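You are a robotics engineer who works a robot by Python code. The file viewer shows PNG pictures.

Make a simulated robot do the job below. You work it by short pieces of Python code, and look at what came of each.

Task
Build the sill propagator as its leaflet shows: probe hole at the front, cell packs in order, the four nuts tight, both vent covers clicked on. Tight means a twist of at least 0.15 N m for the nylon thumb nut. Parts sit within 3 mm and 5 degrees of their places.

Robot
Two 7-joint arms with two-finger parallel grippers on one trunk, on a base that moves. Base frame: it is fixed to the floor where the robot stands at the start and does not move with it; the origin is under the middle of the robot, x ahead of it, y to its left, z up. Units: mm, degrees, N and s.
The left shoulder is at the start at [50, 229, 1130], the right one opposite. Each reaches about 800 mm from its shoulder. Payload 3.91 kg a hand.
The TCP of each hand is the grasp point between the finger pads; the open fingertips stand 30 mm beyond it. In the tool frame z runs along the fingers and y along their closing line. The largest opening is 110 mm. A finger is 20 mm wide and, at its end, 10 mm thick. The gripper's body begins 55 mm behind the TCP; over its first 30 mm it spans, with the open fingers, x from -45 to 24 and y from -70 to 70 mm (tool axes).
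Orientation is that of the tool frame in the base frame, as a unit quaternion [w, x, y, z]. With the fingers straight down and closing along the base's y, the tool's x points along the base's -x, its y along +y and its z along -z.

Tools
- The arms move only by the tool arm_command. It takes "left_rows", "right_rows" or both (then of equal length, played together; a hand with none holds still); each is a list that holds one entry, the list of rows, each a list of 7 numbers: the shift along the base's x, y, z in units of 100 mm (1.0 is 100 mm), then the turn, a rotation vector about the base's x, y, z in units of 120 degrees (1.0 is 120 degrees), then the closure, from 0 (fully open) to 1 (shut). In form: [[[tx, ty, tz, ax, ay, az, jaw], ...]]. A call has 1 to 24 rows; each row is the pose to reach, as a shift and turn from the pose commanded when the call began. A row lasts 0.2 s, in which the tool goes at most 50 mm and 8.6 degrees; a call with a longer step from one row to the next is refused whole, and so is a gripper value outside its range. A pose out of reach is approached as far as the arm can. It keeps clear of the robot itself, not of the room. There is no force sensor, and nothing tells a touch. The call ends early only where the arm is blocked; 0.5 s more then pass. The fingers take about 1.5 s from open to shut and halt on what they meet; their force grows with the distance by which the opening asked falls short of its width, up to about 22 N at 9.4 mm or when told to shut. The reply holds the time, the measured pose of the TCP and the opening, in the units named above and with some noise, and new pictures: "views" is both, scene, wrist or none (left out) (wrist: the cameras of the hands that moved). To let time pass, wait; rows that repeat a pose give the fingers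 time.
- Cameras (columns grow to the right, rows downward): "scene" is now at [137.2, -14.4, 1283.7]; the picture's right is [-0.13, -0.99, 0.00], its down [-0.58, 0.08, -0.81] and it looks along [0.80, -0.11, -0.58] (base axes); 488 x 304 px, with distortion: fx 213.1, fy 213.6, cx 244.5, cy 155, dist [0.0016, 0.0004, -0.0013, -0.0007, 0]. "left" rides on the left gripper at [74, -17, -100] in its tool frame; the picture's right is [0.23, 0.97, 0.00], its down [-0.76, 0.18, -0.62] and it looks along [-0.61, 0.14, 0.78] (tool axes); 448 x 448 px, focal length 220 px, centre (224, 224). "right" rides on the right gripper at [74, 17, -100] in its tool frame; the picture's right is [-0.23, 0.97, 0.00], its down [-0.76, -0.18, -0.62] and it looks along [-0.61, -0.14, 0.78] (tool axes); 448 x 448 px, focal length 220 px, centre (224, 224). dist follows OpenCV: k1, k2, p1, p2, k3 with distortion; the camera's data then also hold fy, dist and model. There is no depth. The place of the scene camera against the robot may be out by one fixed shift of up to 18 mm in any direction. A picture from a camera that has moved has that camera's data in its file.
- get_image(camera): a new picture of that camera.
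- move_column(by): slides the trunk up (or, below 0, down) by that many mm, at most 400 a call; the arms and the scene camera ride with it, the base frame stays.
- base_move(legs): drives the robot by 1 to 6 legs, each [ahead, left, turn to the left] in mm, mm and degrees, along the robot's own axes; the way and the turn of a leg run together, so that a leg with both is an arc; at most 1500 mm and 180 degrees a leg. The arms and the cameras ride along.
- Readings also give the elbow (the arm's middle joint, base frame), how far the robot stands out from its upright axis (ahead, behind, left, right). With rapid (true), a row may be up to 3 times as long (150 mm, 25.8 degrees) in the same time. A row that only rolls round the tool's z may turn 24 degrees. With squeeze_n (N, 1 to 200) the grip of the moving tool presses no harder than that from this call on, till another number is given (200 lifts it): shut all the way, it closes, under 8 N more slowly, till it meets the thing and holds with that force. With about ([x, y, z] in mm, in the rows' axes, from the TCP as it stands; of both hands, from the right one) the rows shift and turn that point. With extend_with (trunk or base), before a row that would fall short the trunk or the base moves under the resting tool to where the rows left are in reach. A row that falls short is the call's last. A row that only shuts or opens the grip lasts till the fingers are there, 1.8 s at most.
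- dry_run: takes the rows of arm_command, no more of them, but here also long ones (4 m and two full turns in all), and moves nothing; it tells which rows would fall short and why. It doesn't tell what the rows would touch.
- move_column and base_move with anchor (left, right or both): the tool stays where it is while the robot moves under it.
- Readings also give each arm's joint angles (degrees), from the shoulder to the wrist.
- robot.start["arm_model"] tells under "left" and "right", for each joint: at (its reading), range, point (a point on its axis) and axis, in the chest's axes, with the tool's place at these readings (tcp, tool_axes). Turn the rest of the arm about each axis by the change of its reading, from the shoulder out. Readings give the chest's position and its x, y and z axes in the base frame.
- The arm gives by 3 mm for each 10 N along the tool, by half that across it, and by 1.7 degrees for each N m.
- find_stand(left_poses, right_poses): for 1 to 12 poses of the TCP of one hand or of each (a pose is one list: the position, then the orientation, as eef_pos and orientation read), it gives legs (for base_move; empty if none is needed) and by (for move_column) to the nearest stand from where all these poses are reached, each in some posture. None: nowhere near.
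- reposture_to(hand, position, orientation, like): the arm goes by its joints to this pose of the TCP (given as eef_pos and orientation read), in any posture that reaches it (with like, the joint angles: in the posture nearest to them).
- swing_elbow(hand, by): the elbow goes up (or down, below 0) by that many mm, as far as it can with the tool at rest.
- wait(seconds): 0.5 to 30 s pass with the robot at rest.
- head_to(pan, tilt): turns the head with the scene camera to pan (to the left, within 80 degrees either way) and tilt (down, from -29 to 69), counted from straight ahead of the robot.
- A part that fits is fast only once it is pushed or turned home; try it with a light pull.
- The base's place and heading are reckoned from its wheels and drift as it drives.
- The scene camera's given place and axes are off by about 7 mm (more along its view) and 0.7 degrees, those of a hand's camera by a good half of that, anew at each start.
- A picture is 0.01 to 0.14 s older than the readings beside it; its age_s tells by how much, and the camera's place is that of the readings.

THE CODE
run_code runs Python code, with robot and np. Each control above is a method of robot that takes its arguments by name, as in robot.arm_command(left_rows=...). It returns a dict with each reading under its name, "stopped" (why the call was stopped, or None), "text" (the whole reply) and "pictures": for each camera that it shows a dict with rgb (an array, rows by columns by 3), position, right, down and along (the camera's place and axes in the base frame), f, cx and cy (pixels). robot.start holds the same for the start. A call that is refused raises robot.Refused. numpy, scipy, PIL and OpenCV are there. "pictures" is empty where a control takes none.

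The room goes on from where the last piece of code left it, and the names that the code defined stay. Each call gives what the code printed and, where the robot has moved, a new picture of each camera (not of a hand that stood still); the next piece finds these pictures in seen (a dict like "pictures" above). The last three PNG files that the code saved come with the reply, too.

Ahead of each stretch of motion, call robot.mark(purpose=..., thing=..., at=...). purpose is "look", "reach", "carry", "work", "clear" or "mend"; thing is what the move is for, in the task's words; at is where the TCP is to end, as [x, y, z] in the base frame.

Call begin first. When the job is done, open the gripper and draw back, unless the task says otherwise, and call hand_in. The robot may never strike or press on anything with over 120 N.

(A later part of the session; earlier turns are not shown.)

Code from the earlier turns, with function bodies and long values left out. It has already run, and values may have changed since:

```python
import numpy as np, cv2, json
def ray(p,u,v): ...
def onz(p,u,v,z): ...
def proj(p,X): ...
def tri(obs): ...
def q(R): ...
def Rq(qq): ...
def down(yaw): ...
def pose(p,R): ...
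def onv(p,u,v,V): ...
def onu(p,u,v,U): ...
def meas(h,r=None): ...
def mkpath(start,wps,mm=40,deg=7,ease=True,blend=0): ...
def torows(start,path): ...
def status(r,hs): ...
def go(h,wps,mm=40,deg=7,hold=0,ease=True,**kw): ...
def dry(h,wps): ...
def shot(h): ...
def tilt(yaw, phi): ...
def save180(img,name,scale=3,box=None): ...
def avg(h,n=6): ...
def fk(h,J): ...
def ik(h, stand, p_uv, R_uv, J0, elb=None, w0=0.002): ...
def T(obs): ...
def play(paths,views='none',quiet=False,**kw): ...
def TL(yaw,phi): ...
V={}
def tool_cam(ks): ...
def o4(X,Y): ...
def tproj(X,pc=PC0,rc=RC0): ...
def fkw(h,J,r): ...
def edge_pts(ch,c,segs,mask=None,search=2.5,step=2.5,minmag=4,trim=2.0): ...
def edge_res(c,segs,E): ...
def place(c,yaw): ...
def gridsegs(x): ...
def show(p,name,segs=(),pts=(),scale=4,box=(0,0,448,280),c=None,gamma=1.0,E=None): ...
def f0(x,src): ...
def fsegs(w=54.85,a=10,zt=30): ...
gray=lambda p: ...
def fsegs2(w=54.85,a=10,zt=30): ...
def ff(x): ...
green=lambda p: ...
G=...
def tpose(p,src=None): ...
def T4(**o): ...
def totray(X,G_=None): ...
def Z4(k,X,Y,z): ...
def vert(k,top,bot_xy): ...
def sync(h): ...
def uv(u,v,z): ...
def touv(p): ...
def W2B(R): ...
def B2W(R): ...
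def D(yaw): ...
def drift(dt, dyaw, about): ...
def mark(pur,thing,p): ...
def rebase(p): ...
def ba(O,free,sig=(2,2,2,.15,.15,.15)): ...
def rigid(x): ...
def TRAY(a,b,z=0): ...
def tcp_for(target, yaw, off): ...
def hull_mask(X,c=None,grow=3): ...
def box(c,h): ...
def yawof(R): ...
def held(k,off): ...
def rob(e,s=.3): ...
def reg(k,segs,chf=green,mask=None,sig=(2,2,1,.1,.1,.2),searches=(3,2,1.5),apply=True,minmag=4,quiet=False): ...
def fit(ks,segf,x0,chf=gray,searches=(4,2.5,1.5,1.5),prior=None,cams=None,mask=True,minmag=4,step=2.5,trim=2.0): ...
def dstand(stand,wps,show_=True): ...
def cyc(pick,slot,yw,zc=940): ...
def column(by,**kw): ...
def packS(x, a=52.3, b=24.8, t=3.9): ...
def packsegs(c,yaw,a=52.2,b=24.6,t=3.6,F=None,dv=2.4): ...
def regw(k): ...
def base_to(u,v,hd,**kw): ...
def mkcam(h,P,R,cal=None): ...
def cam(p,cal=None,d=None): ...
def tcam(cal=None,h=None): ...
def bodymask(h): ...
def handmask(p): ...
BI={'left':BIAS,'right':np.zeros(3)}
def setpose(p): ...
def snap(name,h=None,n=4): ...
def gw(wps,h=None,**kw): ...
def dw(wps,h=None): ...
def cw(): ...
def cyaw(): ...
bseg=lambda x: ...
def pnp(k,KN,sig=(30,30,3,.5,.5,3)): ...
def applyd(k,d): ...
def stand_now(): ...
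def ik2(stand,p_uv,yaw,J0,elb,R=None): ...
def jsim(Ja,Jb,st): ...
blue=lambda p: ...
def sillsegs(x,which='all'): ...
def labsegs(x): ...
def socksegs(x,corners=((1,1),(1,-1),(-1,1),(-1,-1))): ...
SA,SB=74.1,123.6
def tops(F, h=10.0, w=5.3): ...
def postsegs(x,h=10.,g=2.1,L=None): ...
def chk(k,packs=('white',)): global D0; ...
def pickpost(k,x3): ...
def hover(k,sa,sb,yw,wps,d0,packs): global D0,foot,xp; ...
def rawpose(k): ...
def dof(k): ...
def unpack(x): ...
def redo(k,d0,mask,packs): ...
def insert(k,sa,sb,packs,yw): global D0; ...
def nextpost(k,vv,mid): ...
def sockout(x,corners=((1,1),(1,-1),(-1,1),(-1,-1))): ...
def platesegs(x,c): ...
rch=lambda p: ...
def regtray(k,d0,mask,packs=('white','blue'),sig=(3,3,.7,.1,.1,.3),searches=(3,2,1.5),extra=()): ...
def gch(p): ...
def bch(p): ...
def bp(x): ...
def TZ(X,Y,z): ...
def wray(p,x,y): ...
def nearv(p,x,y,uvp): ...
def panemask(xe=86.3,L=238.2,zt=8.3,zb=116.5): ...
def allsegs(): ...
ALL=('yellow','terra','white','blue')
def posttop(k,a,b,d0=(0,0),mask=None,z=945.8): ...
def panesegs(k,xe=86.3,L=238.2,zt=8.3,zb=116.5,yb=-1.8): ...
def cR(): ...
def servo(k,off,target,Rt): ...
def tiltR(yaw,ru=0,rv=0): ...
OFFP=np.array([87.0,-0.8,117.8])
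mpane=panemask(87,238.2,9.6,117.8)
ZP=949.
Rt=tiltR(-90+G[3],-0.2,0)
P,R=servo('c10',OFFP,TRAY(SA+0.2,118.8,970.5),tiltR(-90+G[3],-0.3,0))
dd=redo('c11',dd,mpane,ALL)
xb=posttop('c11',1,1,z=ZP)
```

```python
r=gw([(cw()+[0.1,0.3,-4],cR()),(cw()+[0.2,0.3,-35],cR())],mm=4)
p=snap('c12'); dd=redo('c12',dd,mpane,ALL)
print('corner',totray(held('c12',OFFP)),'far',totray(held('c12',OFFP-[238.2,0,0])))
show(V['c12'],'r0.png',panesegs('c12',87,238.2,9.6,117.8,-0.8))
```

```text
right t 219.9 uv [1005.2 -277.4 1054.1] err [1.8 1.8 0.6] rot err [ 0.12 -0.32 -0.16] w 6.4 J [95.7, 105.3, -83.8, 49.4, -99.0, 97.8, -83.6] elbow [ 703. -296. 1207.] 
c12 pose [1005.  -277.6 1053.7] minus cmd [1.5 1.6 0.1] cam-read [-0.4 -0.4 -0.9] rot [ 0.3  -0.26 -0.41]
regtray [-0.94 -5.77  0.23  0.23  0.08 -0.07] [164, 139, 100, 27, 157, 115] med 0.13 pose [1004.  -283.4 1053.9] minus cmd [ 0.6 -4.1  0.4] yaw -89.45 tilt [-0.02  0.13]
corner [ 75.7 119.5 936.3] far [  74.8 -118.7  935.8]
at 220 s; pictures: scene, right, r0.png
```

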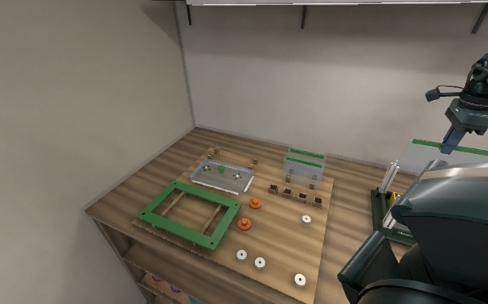

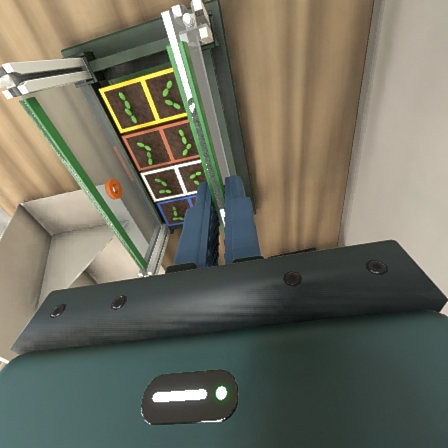

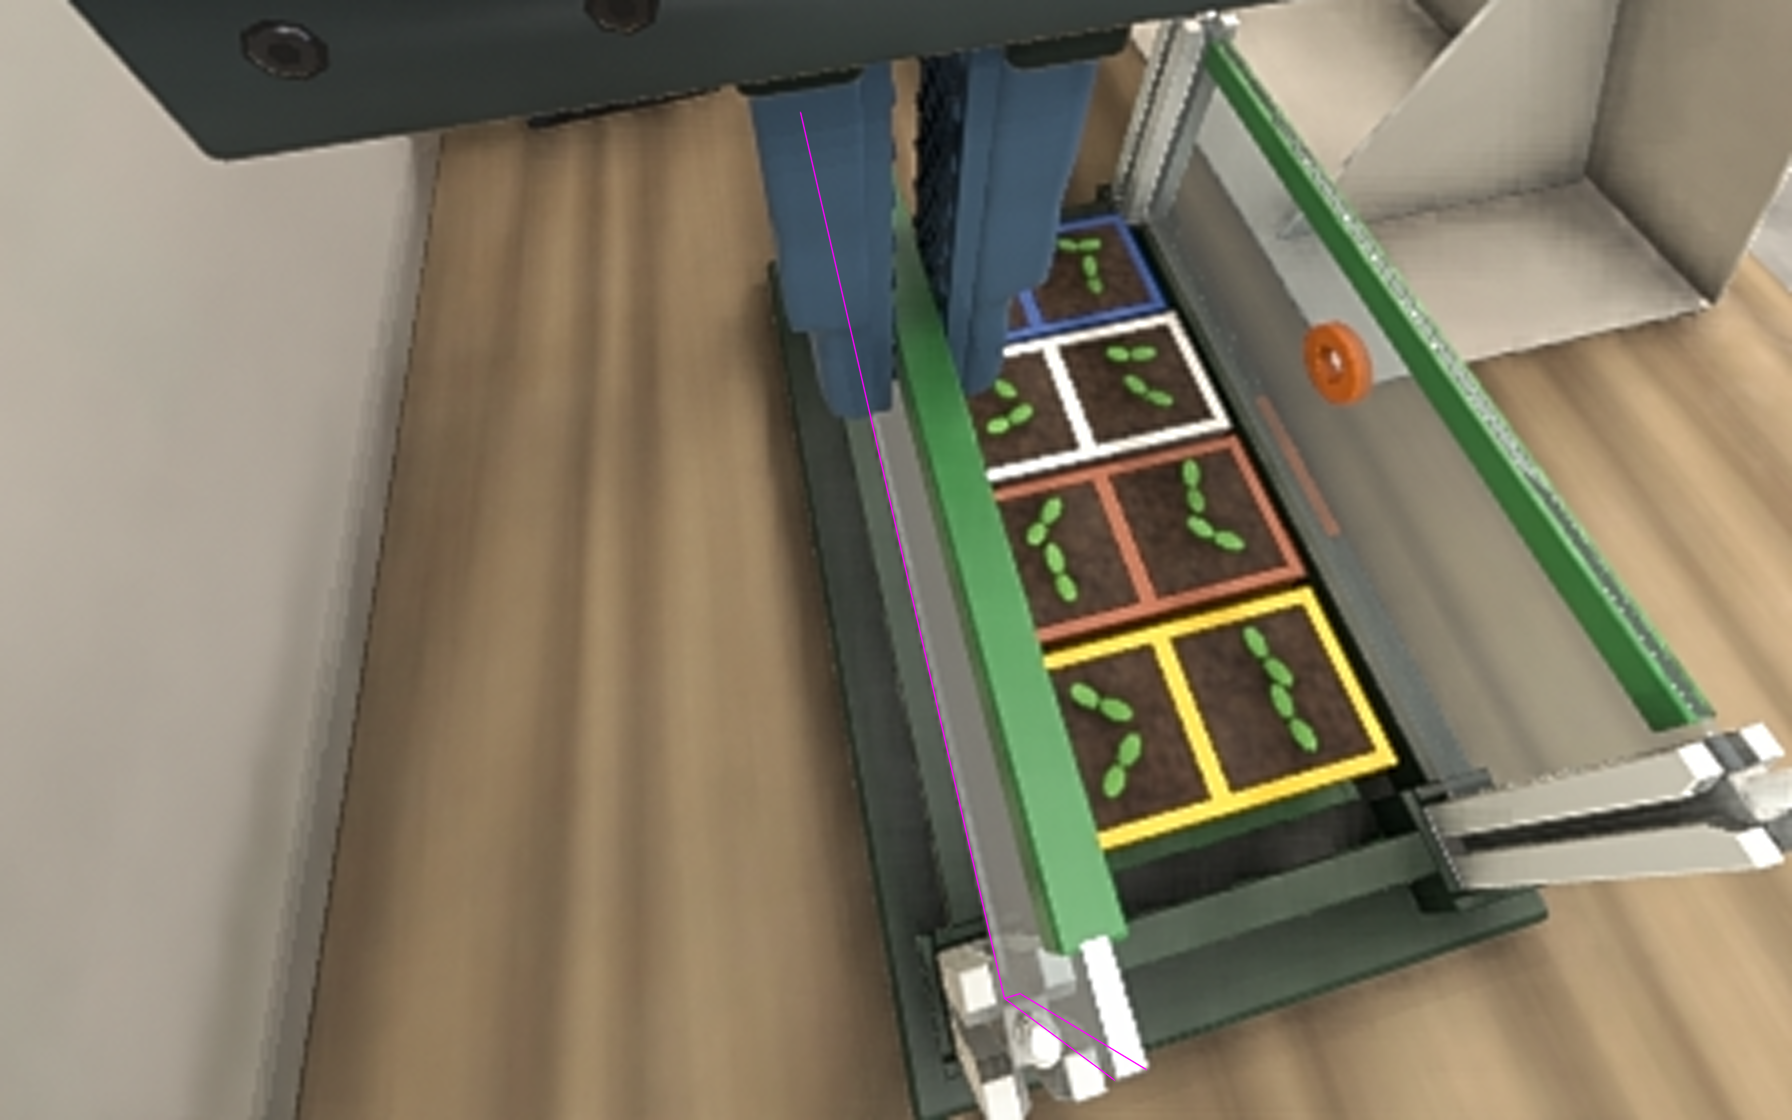

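```python
c0=cw()
r=gw([(c0+[-0.6,-0.3,-88],cR())],mm=12)
r=gw([(c0+[-0.6,-0.3,-99],cR())],mm=3)
p=snap('c13'); dd=redo('c13',dd,mpane,ALL)
print('corner',totray(held('c13',OFFP)),'far',totray(held('c13',OFFP-[238.2,0,0])))
show(V['c13'],'r0.png',panesegs('c13',87,238.2,9.6,117.8,-0.8))
```

```text
right t 222.0 uv [1003.7 -278.   965.1] err [ 0.9  1.5 -0.4] rot err [ 0.2  -0.4  -0.16] w 6.4 J [96.8, 105.4, -105.8, 48.7, -85.3, 81.8, -83.7] elbow [ 707. -296. 1198.] 
right t 223.7 uv [1002.5 -278.5  955.9] err [-0.3  1.1  1.4] rot err [ 0.27 -0.65 -0.15] w 6.4 J [101.2, 105.8, -110.2, 48.9, -86.1, 80.6, -83.6] elbow [ 706. -297. 1194.] 
c13 pose [1002.9 -278.9  956. ] minus cmd [0.1 0.7 1.4] cam-read [ 0.9 -0.8  0.1] rot [ 0.46 -0.52 -0.29]
regtray [-0.92 -5.4   1.31  0.23  0.07 -0.22] [297, 220, 91, 17, 119, 123] med 0.12 pose [1002.  -284.3  957.3] minus cmd [-0.8 -4.7  2.7] yaw -89.48 tilt [0.25 0.29]
corner [ 74.2 119.  839.9] far [  73.3 -119.2  838.7]
at 224 s; pictures: scene, right, r0.png
```

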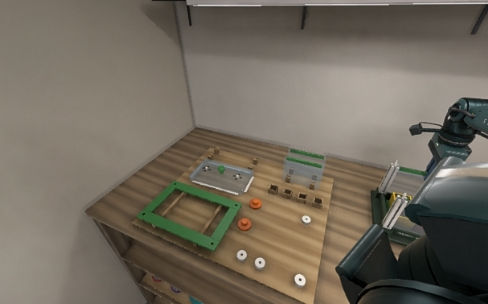

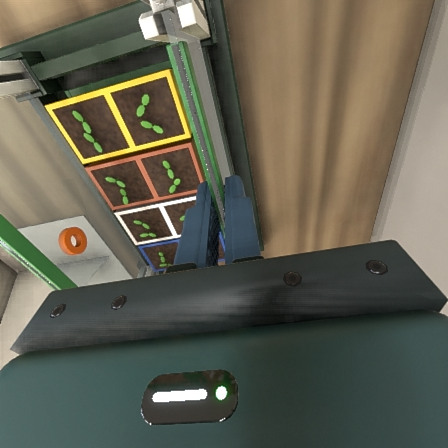

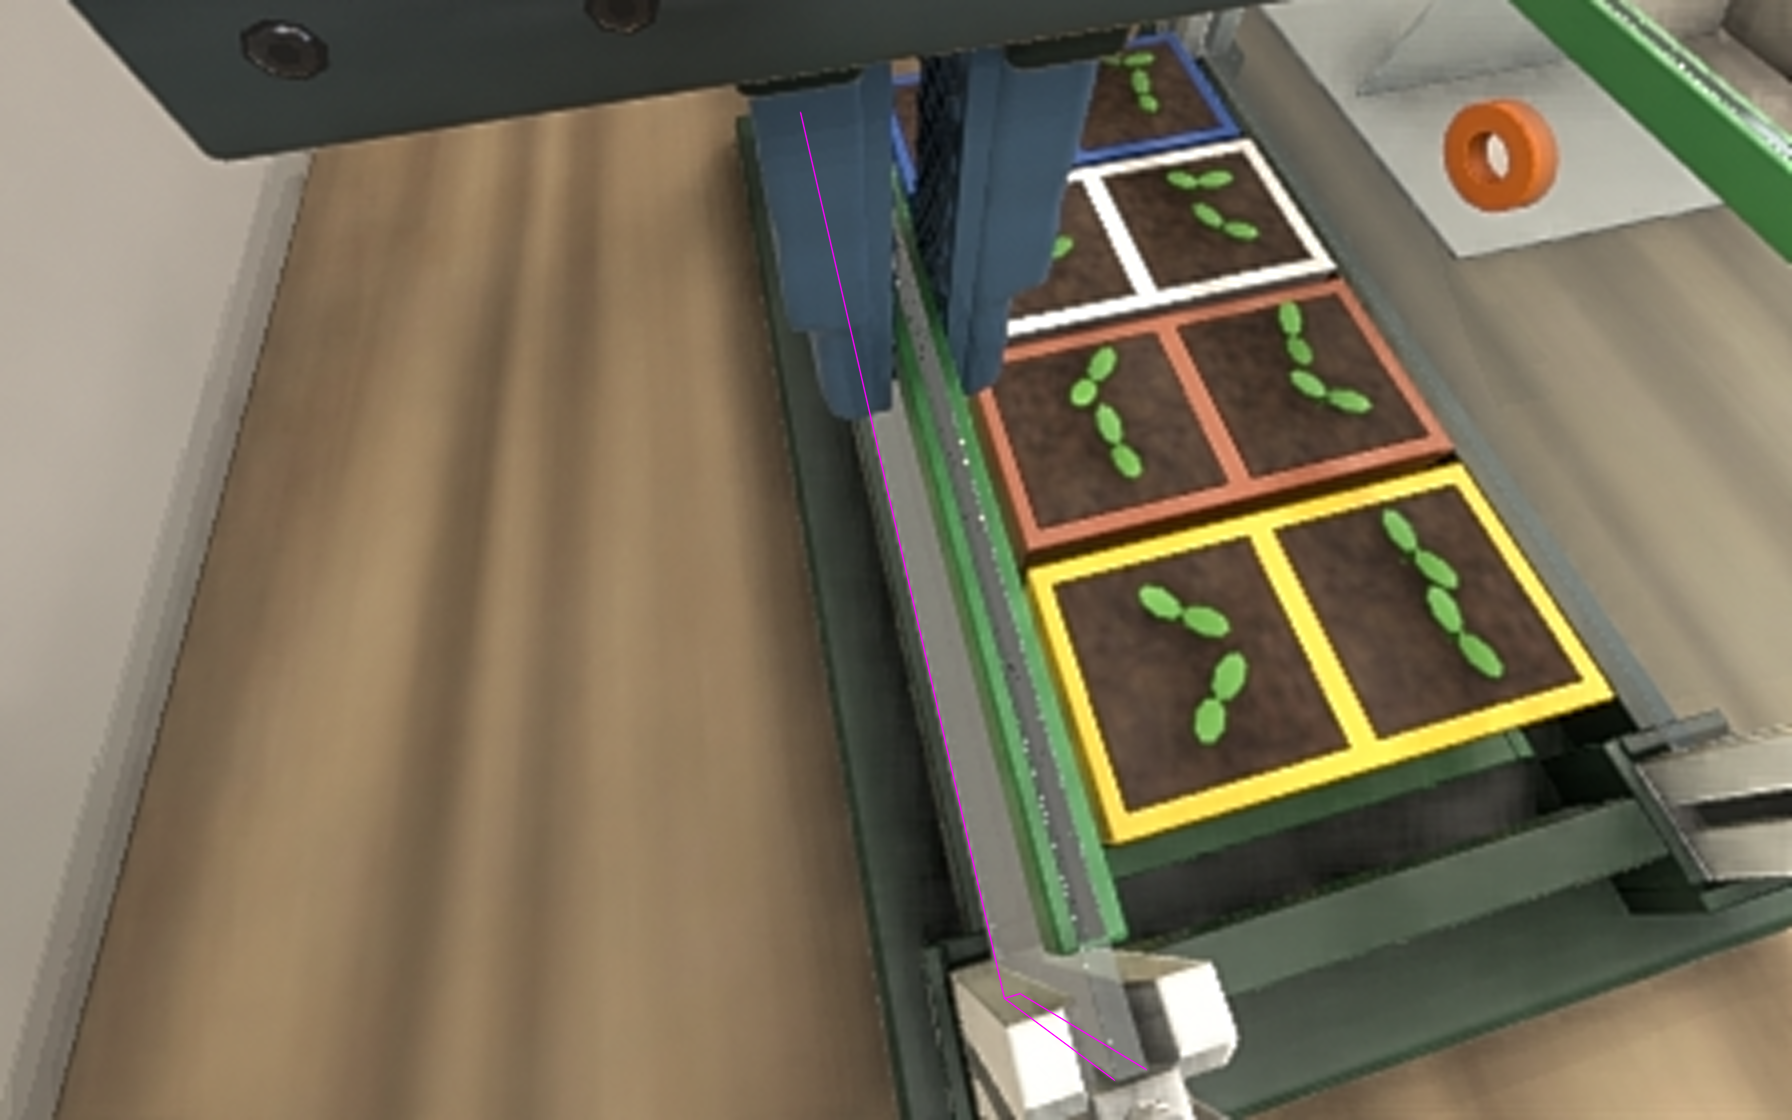

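```python
mark('clear','plain long pane',cw()+[0,0,60])
r=gw([(cw()+[0,0,1.5],cR(),0.72)],ease=False)
drift([0,-4.5,0],0,[0,0]); dd=dd-[0,-4.5,0]
c0=cw()
r=gw([(c0+[0,0,58],cR())],mm=25)
mark('reach','short pane',(956,63,925))
r=gw([((985,-150,1020),-90),((962,10,990),-90),((956,63,965),-90)])
p=snap('d1'); show(p,'r0.png')
```

```text
right t 224.6 uv [1002.3 -278.4  956.3] err [-0.5  1.2  0.3] rot err [ 0.06 -0.07 -0.16] w 30.3 J [100.9, 105.5, -110.1, 48.5, -86.1, 81.1, -83.7] elbow [ 705. -297. 1194.] 
right t 225.8 uv [1003.4 -284.9 1013.8] err [ 0.6 -0.8 -0.2] rot err [ 0.13 -0.15 -0.16] w 30.3 J [96.3, 106.1, -94.1, 49.6, -92.8, 90.5, -83.4] elbow [ 703. -304. 1204.] 
right t 228.5 uv [956.1  65.8 967.1] err [0.1 2.8 2.1] rot err [-0.02 -0.32 -0.18] w 30.3 J [89.8, 77.5, -101.2, 68.3, -85.9, 79.2, -35.4] elbow [ 767. -165. 1211.] 
d1 pose [956.4  65.6 966.6] minus cmd [0.4 2.6 1.6] cam-read [ 0.5 -0.3 -1. ] rot [ 0.25 -0.19 -0.28]
at 228 s; pictures: scene, right, r0.png
```

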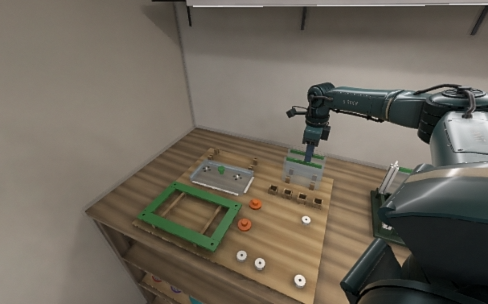

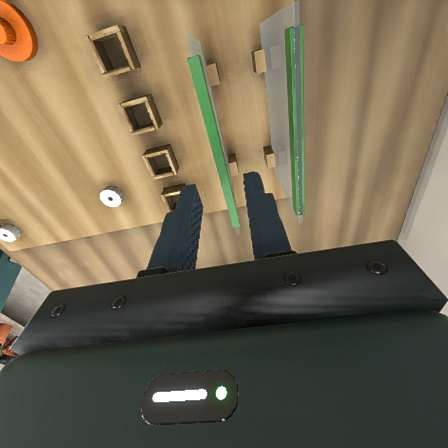

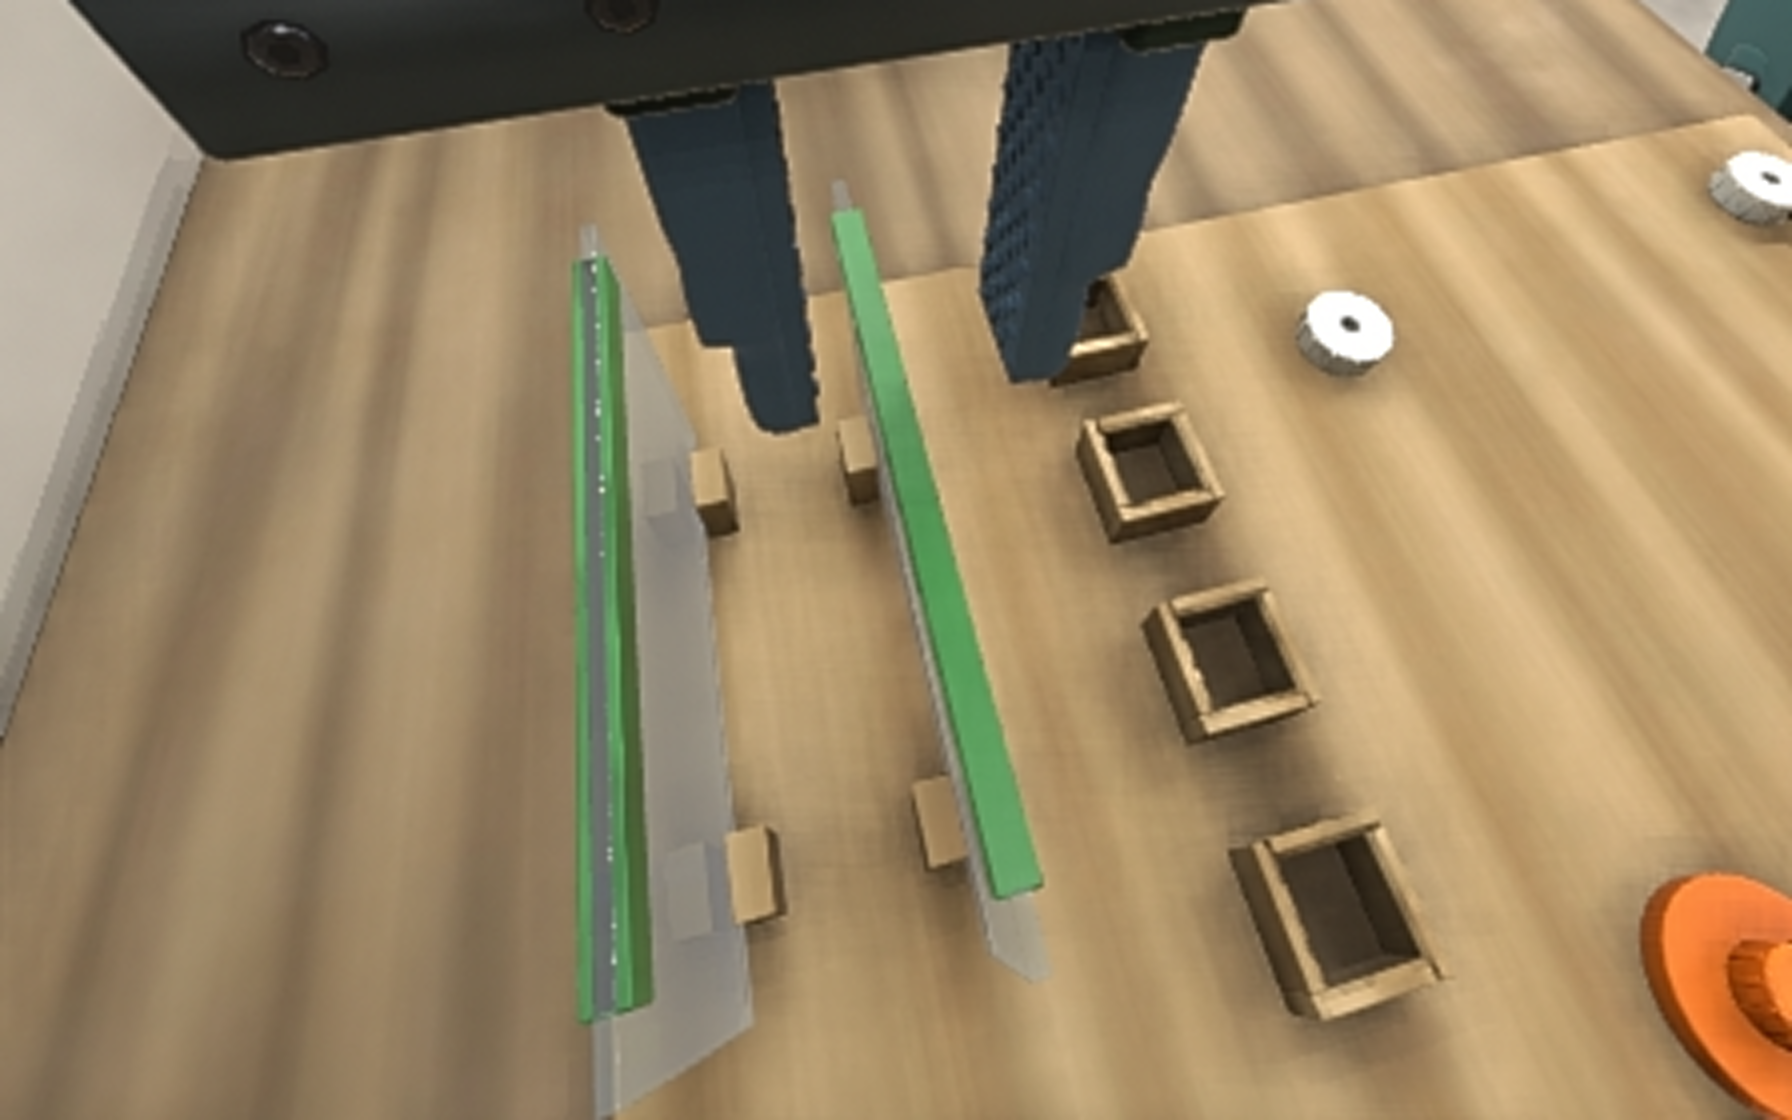

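```python
for z in(914,915.5):
    print(z,[Z4('d1',*a,z) for a in[(1041,978),(838,181),(1020,890),(847,211),(607,1118),(589,226)]])
print(Z4('d1',993,953,807.5),Z4('d1',752,1022,807.5), Z4('d1',1350,323,820))
e0,e1=Z4('d1',1041,978,915),Z4('d1',838,181,915)
yw=-90-np.degrees(np.arctan2(e0[0]-e1[0],e0[1]-e1[1])); print(yw)
tgt=e0+(e1-e0)*85/np.linalg.norm(e1-e0); tgt[2]=924; tgt[1]-=1; tgt[0]-=0.4
r=gw([(tgt+[0,0,20],yw+0.2),(tgt,yw+0.2)],mm=20)
r=gw([(cw(),cR(),1.0)],ease=False)
p=snap('d2')
mark('carry','short pane',TRAY(-15,-SB,957))
r=gw([(tgt+[0,0,40],cR())],mm=20)
p=snap('d3'); show(p,'r0.png')
```

```text
914 [array([957.6, 147.6, 914. ]), array([957.4,   6.3, 914. ]), array([957.4, 138.2, 914. ]), array([957.1,  15.4, 914. ]), array([1013.1,  147.8,  914. ]), array([1012.7,    6.6,  914. ])]
915.5 [array([957.8, 147.5, 915.5]), array([957.6,   7.6, 915.5]), array([957.6, 138.2, 915.5]), array([957.3,  16.6, 915.5]), array([1012.7,  147.7,  915.5]), array([1012.3,    7.9,  915.5])]
[954.9 148.2 807.5] [1009.3  147.3  807.5] [796.5  23.  820. ]
-90.08167603806547
right t 229.7 uv [958.1  62.9 925.3] err [0.9 1.4 1.3] rot err [-0.01 -0.16 -0.3 ] w 30.3 J [84.2, 76.0, -102.3, 66.0, -83.9, 72.8, -36.7] elbow [ 769. -154. 1202.] 
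right t 230.5 uv [957.8  63.1 925.3] err [0.6 1.6 1.3] rot err [ 0.15 -0.17  0.11] w 6.1 J [84.1, 76.0, -102.3, 66.0, -83.9, 72.8, -37.1] elbow [ 769. -154. 1202.] 
d2 pose [957.5  63.  924.6] minus cmd [0.3 1.5 0.6] cam-read [-0.5 -0.4 -1.4] rot [ 0.2  -0.3   0.04]
right t 231.7 uv [958.3  62.4 965.2] err [1.1 0.9 1.2] rot err [ 0.14 -0.33  0.11] w 6.1 J [88.4, 77.8, -99.7, 68.1, -86.2, 79.2, -36.4] elbow [ 766. -162. 1206.] 
d3 pose [958.7  62.1 964.7] minus cmd [1.5 0.6 0.7] cam-read [ 0.8 -0.7 -1. ] rot [ 0.2  -0.26  0.07]
at 232 s; pictures: scene, right, r0.png
```

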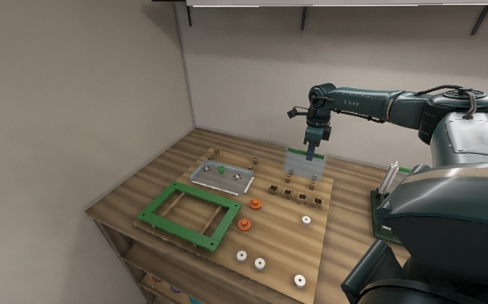

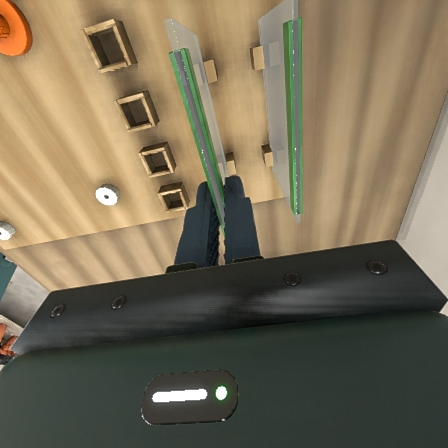

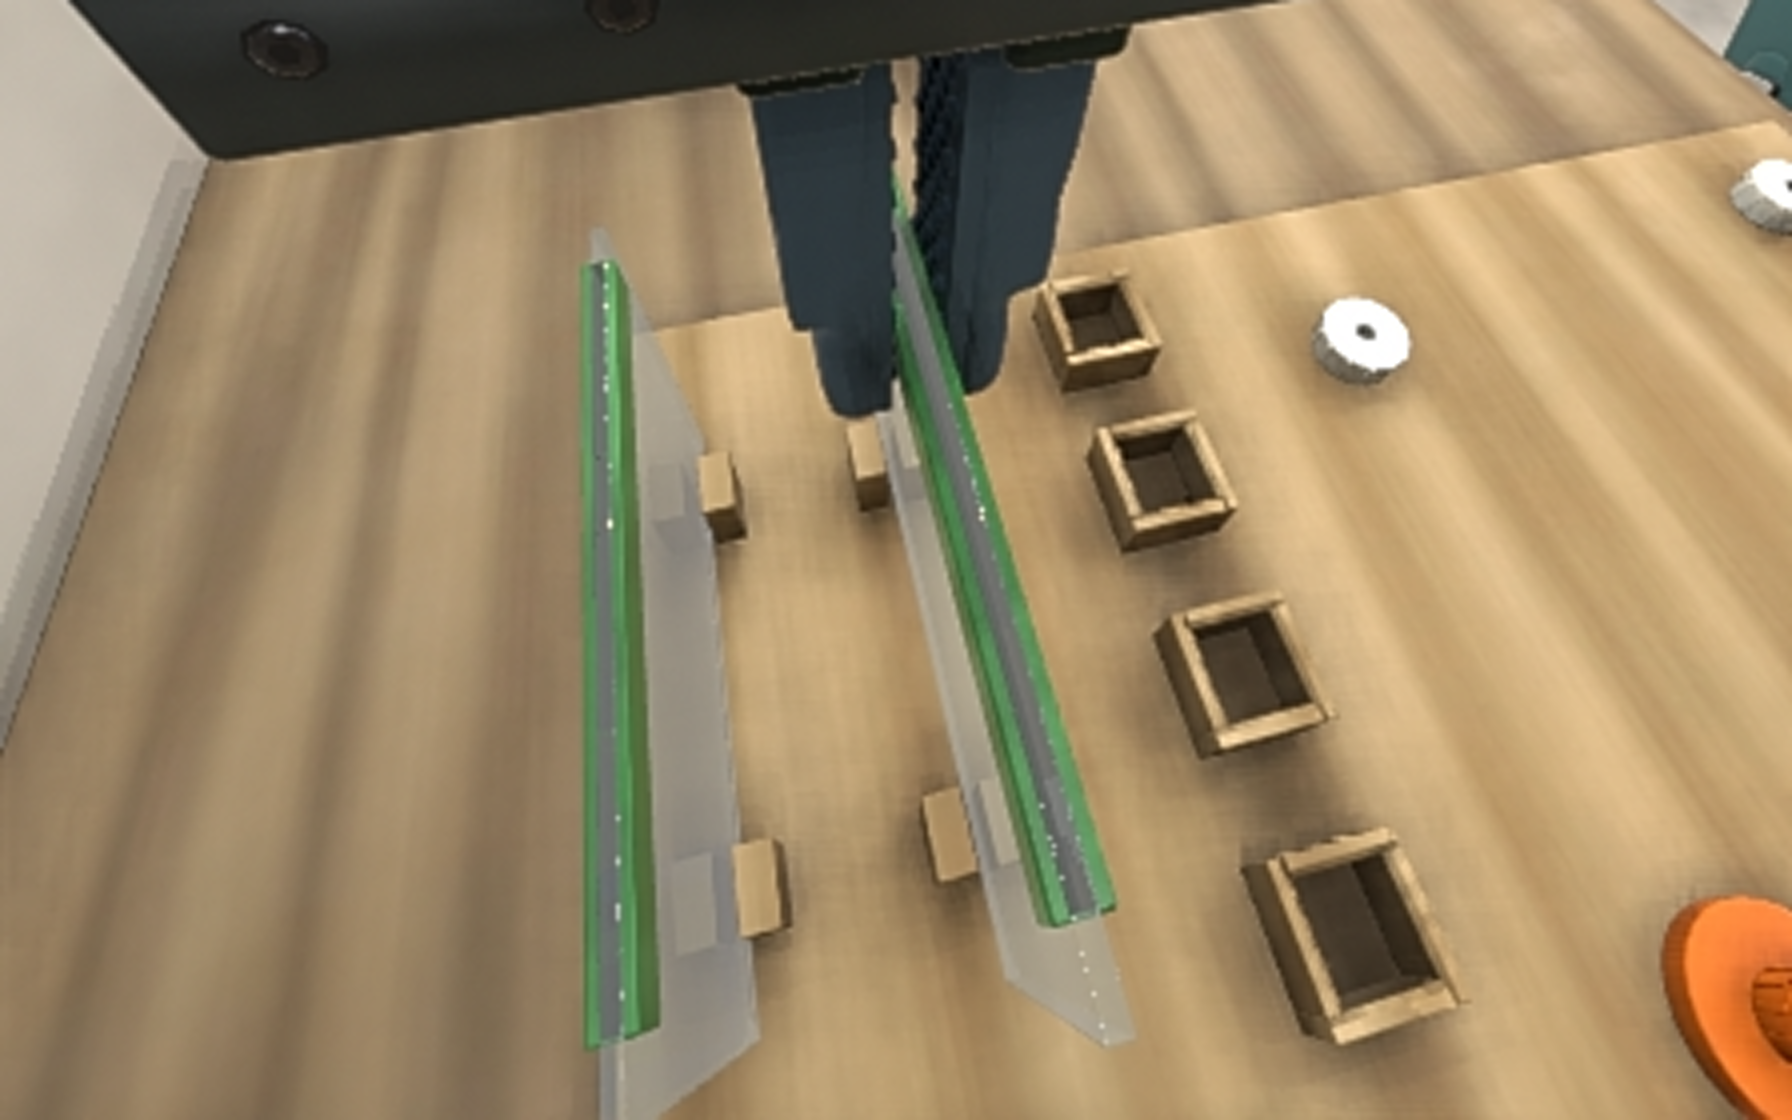

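```python
print(TZ(1107,1046,10),TZ(1135,1036,10),TZ(1005,977,117.1))
xe=(TZ(1107,1046,10)[0]+TZ(1135,1036,10)[0])/2; xbm=TZ(1005,977,117.1)[0]
OFFP=np.array([xbm,-0.8,117.1]); LP=139.3; mpane=panemask(xe,LP,9,117.1)
tg=tcp_for(TRAY(69.6,-SB,977),-180+G[3],OFFP)+[0,0,0]; print(tg)
wps=[((948,45,1050),-90),((930,-80,1096),-115),((918,-300,1096),-160),(tg,tiltR(-180+G[3]+0.3,-0.3,0))]
if dw(wps):
    r=gw(wps,mm=40)
    p=snap('d4'); show(p,'r0.png',allsegs())
```

```text
[84.82  1.28 10.  ] [84.76 -1.43 10.  ] [ 84.11  -0.23 117.1 ]
[ 915.36167719 -441.19473702 1094.1       ]
every row is in reach
right t 235.8 uv [ 915.4 -438.8 1094.7] err [0.1 2.4 0.6] rot err [-0.15  0.1   0.31] w 6.2 J [81.3, 125.9, -76.4, 52.4, -90.3, 98.2, -10.3] elbow [ 626. -374. 1241.] 
d4 pose [ 914.9 -438.8 1094.8] minus cmd [-0.4  2.4  0.7] cam-read [-1.   0.1  0.1] rot [-0.02  0.09  0.05]
at 236 s; pictures: scene, right, r0.png
```

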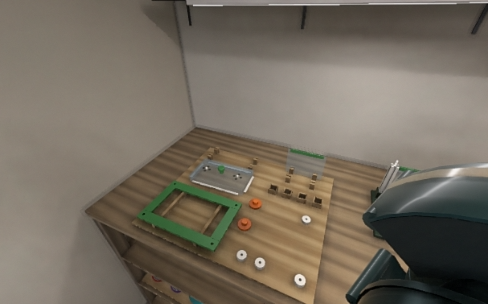

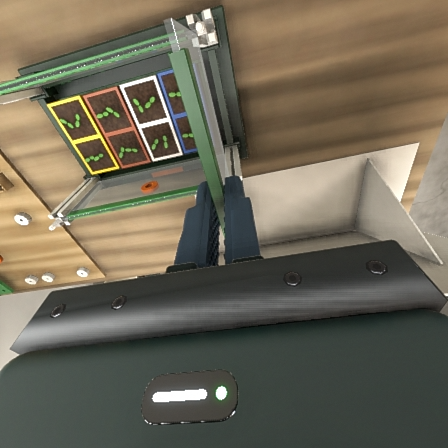

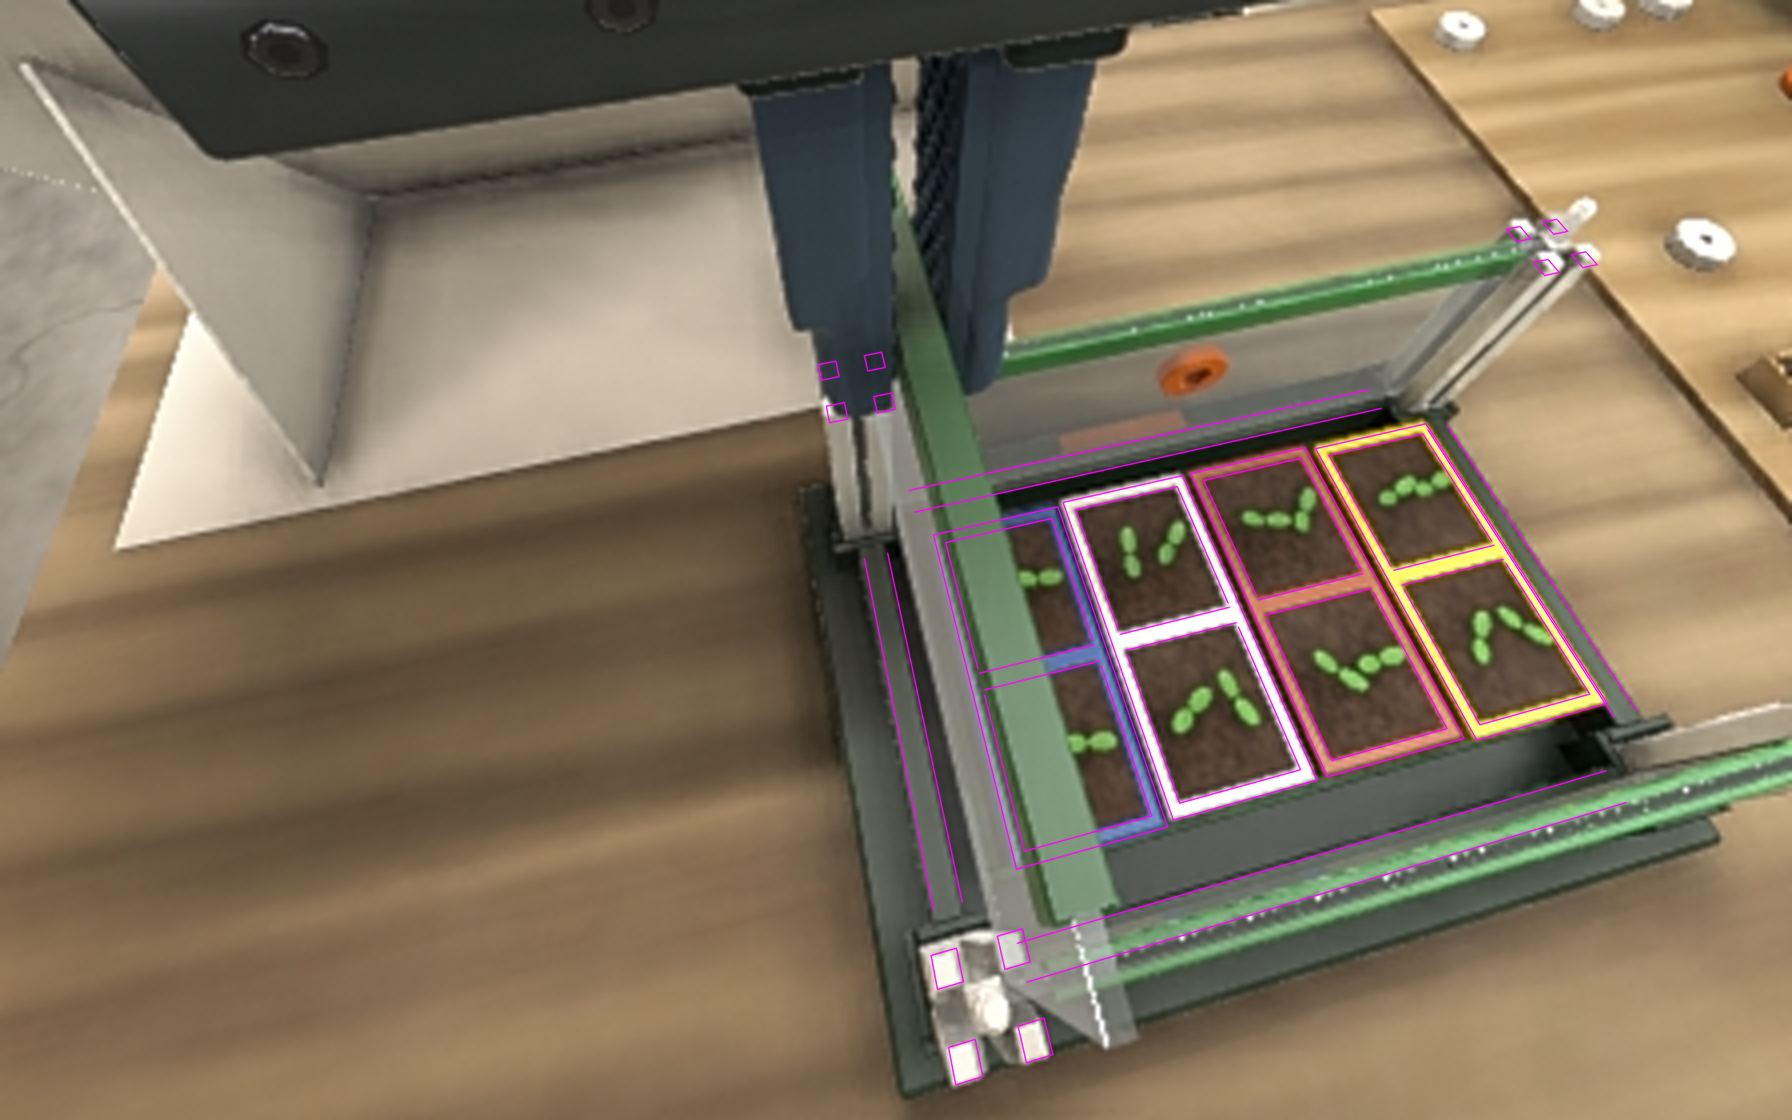

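```python
INST=[(-SA,0,2,119),(SA,0,2,119)]
def instmask(k):
    c=cam(V[k]); m=np.zeros((448,448),bool)
    for a,b,ha,hb in INST:
        X=np.array([TRAY(a+i*(ha+2),b+j*(hb+2),z) for i in(1,-1) for j in(1,-1) for z in(934,949)])
        Xc=(X-c['position'])@c['along']
        if Xc.min()>15: m|=hull_mask(X,c,2)
    return m
def rr(k,d0,mask=None):
    m=instmask(k)|(mask if mask is not None else False)
    return redo(k,d0,m,ALL)
dd=rr('d4',[0,0,0],mpane)
xb=posttop('d4',1,-1,z=ZP); xf=posttop('d4',-1,1,z=ZP)
print('corner',totray(held('d4',OFFP)),'far',totray(held('d4',OFFP-[LP,0,0])))
show(V['d4'],'r1.png',tops(place([xb[0],xb[1],ZP],xb[2]),10.28,5.67)+panesegs('d4',xe,LP,9,117.1,-0.8),scale=16,box=(160,0,230,60))
show(V['d4'],'r0.png',tops(place(TRAY(-SA,-SB,ZP),G[3]),10.28,5.67),scale=16,box=(205,140,260,200))
```

```text
regtray [ 0.1   1.32 -1.1  -0.05 -0.01 -0.09] [175, 180, 184, 81, 195, 107] med 0.14 pose [ 915.  -437.4 1093.7] minus cmd [-0.3  3.8 -0.4] yaw -178.99 tilt [-0.08 -0.37]
fit [1003.88 -439.34    0.93] n 85 med 0.22
post 1 -1 [  74.  -123.7  949. ] 0.9
fit [ 852.72 -194.08    0.88] n 28 med 0.195
post -1 1 [-73.9 123.5 949. ] 0.9
corner [  69.1 -120.2  976.4] far [ -70.2 -120.9  976.6]
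at 236 s; pictures: r1.png, r0.png
```

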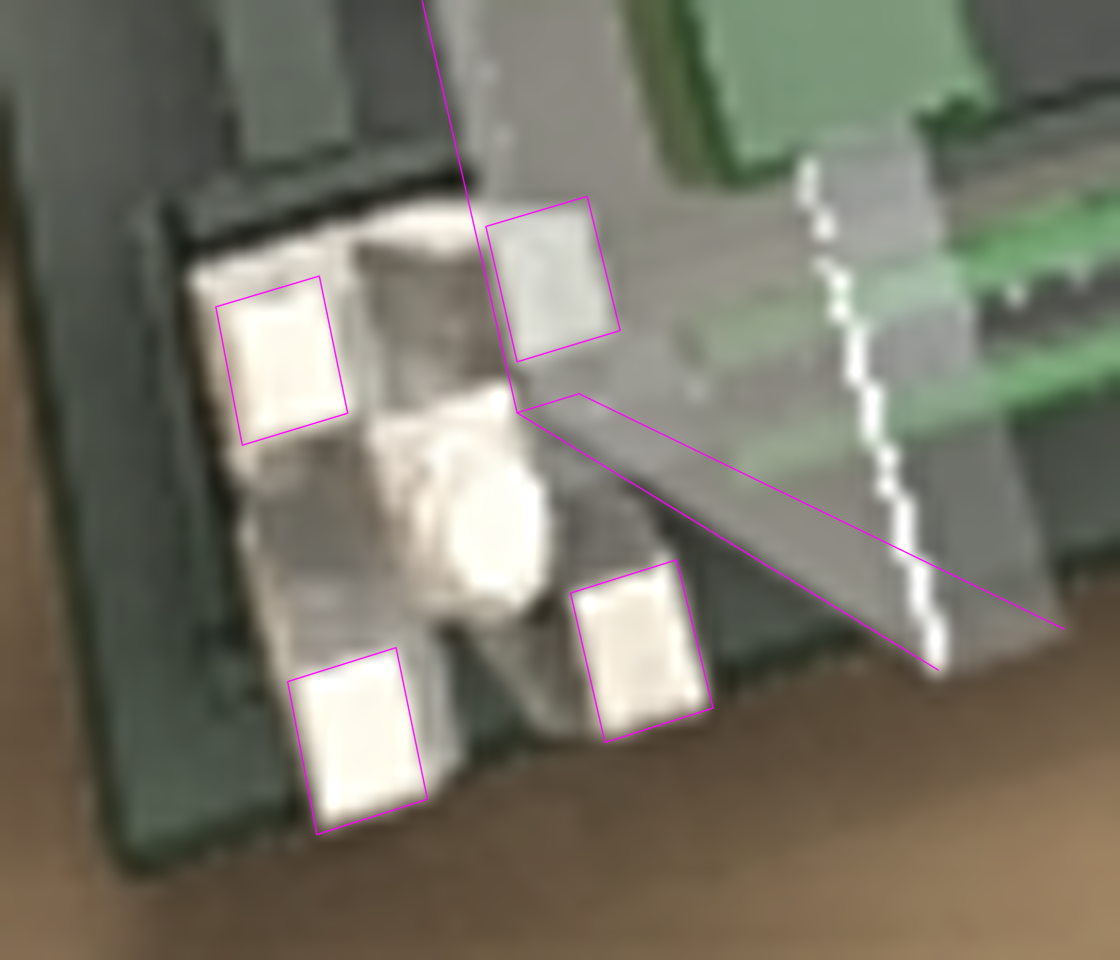

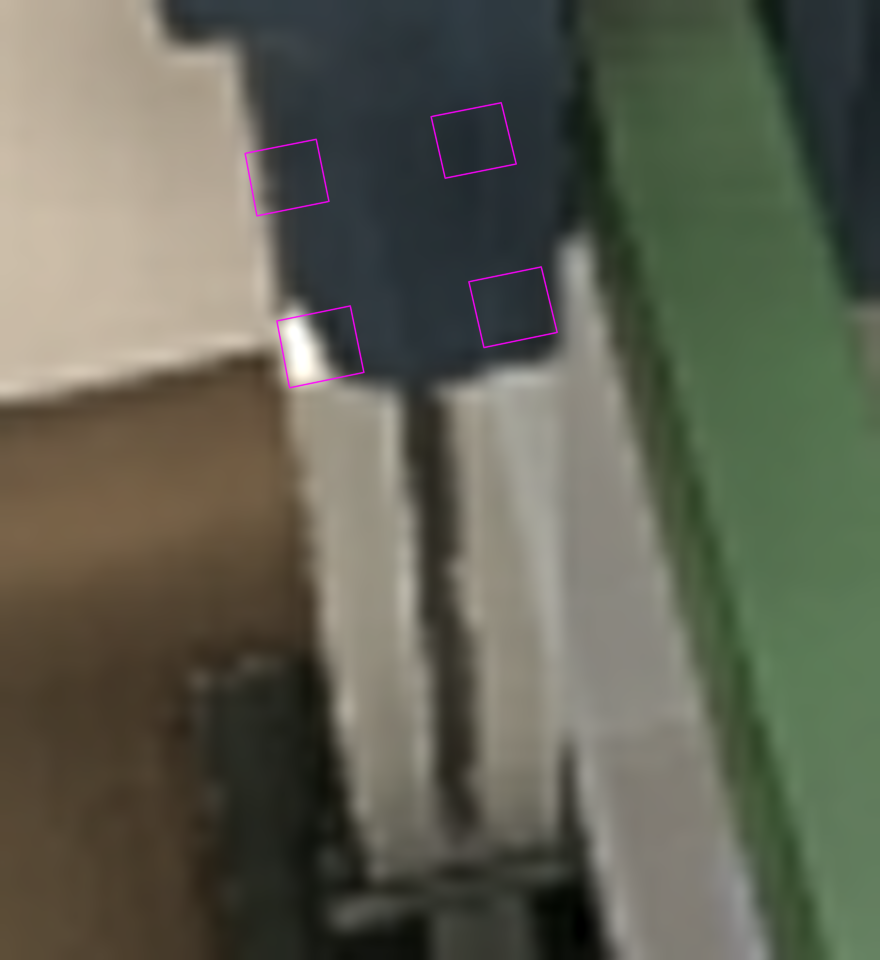

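```python
def servo2(k,off,target,Rt,f=0.6):
    # like servo, but expects the part f of the arm's present following error to settle out
    P,R=servo(k,off,target,Rt); p=V[k]; Pr=touv(0.5*uv(*p['Pk'])+0.5*(p['tcp']+BI[p['h']]))
    e=Pr-p['cw']; e[2]=0
    return P+f*e,R
Rt=tiltR(-180+G[3],0,-0.2)
P,R=servo2('d4',OFFP,TRAY(69.65,-123.6,971),Rt); print(P-cw())
r=gw([(P,R)],mm=2.5,hold=2)
p=snap('d5'); dd=rr('d5',dd,mpane)
xb=posttop('d5',1,-1,z=ZP)
print('corner',totray(held('d5',OFFP)),'far',totray(held('d5',OFFP-[LP,0,0])))
```

```text
[-0.28150957 -2.29278251 -5.85780548]
right t 237.0 uv [ 916.3 -442.4 1090. ] err [1.2 1.1 1.8] rot err [-0.4  -0.04 -0.01] w 6.2 J [82.0, 125.9, -77.3, 52.0, -90.2, 97.3, -10.3] elbow [ 623. -373. 1239.] 
d5 pose [ 916.1 -442.6 1089.5] minus cmd [1.  0.9 1.3] cam-read [-0.3 -0.3 -1. ] rot [-0.26 -0.19  0.02]
regtray [-0.53  2.5  -0.91 -0.09  0.08 -0.26] [175, 180, 184, 86, 132, 105] med 0.13 pose [ 915.6 -440.1 1088.6] minus cmd [0.5 3.4 0.4] yaw -179.46 tilt [ 0.39 -0.27]
fit [1003.82 -439.21    0.38] n 86 med 0.202
post 1 -1 [  74.  -123.6  949. ] 0.4
corner [  70.6 -123.4  972.1] far [ -68.7 -122.9  971.1]
at 237 s; pictures: scene, right
```

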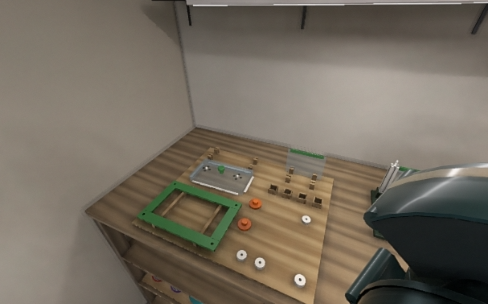

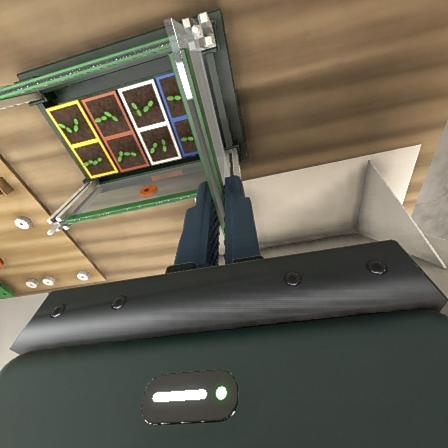

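```python
r=gw([(cw()+[-0.8,-0.2,-2.5],cR())],mm=2,hold=1)
p=snap('d6'); dd=rr('d6',dd,mpane)
xb=posttop('d6',1,-1,z=ZP)
cn=totray(held('d6',OFFP)); print('corner',cn,'far',totray(held('d6',OFFP-[LP,0,0])))
e=totray([xb[0],xb[1],0])[0]-4.35-cn[0]; print(e)
if abs(e)<0.7:
    r=gw([(cw()+[e*.7,0,-3],cR()),(cw()+[e*.7,0,-33],cR())],mm=4)
    p=snap('d7'); dd=rr('d7',dd,mpane)
    print('corner',totray(held('d7',OFFP)),'far',totray(held('d7',OFFP-[LP,0,0])))
    show(V['d7'],'r0.png',panesegs('d7',xe,LP,9,117.1,-0.8))
```

```text
right t 237.7 uv [ 915.6 -441.7 1086.3] err [1.3 2.  0.6] rot err [-0.4  -0.04 -0.01] w 6.2 J [82.4, 126.1, -78.0, 52.3, -90.2, 96.9, -10.3] elbow [ 622. -373. 1238.] 
d6 pose [ 915.9 -442.2 1086.3] minus cmd [1.6 1.5 0.5] cam-read [ 0.6 -0.9 -0.1] rot [-0.25 -0.13 -0.09]
regtray [-1.05  1.63 -0.69 -0.1   0.03 -0.15] [180, 183, 187, 88, 136, 111] med 0.15 pose [ 914.8 -440.6 1085.6] minus cmd [ 0.6  3.1 -0.2] yaw -179.46 tilt [ 0.38 -0.28]
fit [1003.8  -439.18    0.5 ] n 89 med 0.207
post 1 -1 [  73.9 -123.5  949. ] 0.5
corner [  69.8 -123.8  969. ] far [ -69.4 -123.3  968.1]
-0.2499999999999858
right t 240.1 uv [ 914.7 -441.5 1053.2] err [0.6 2.2 0.5] rot err [-0.4  -0.04 -0.01] w 6.2 J [86.2, 126.7, -84.1, 54.0, -90.0, 93.2, -9.5] elbow [ 620. -374. 1225.] 
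d7 pose [ 915.1 -441.4 1053.8] minus cmd [1.  2.2 1.1] cam-read [0.8 0.2 1.2] rot [-0.32 -0.12 -0.1 ]
regtray [-0.63  1.54 -0.05 -0.04  0.   -0.13] [195, 199, 202, 109, 148, 121] med 0.13 pose [ 914.4 -439.9 1053.8] minus cmd [0.3 3.8 1. ] yaw -179.44 tilt [ 0.4  -0.28]
corner [  69.5 -123.2  937.2] far [ -69.8 -122.7  936.3]
at 240 s; pictures: scene, right, r0.png
```

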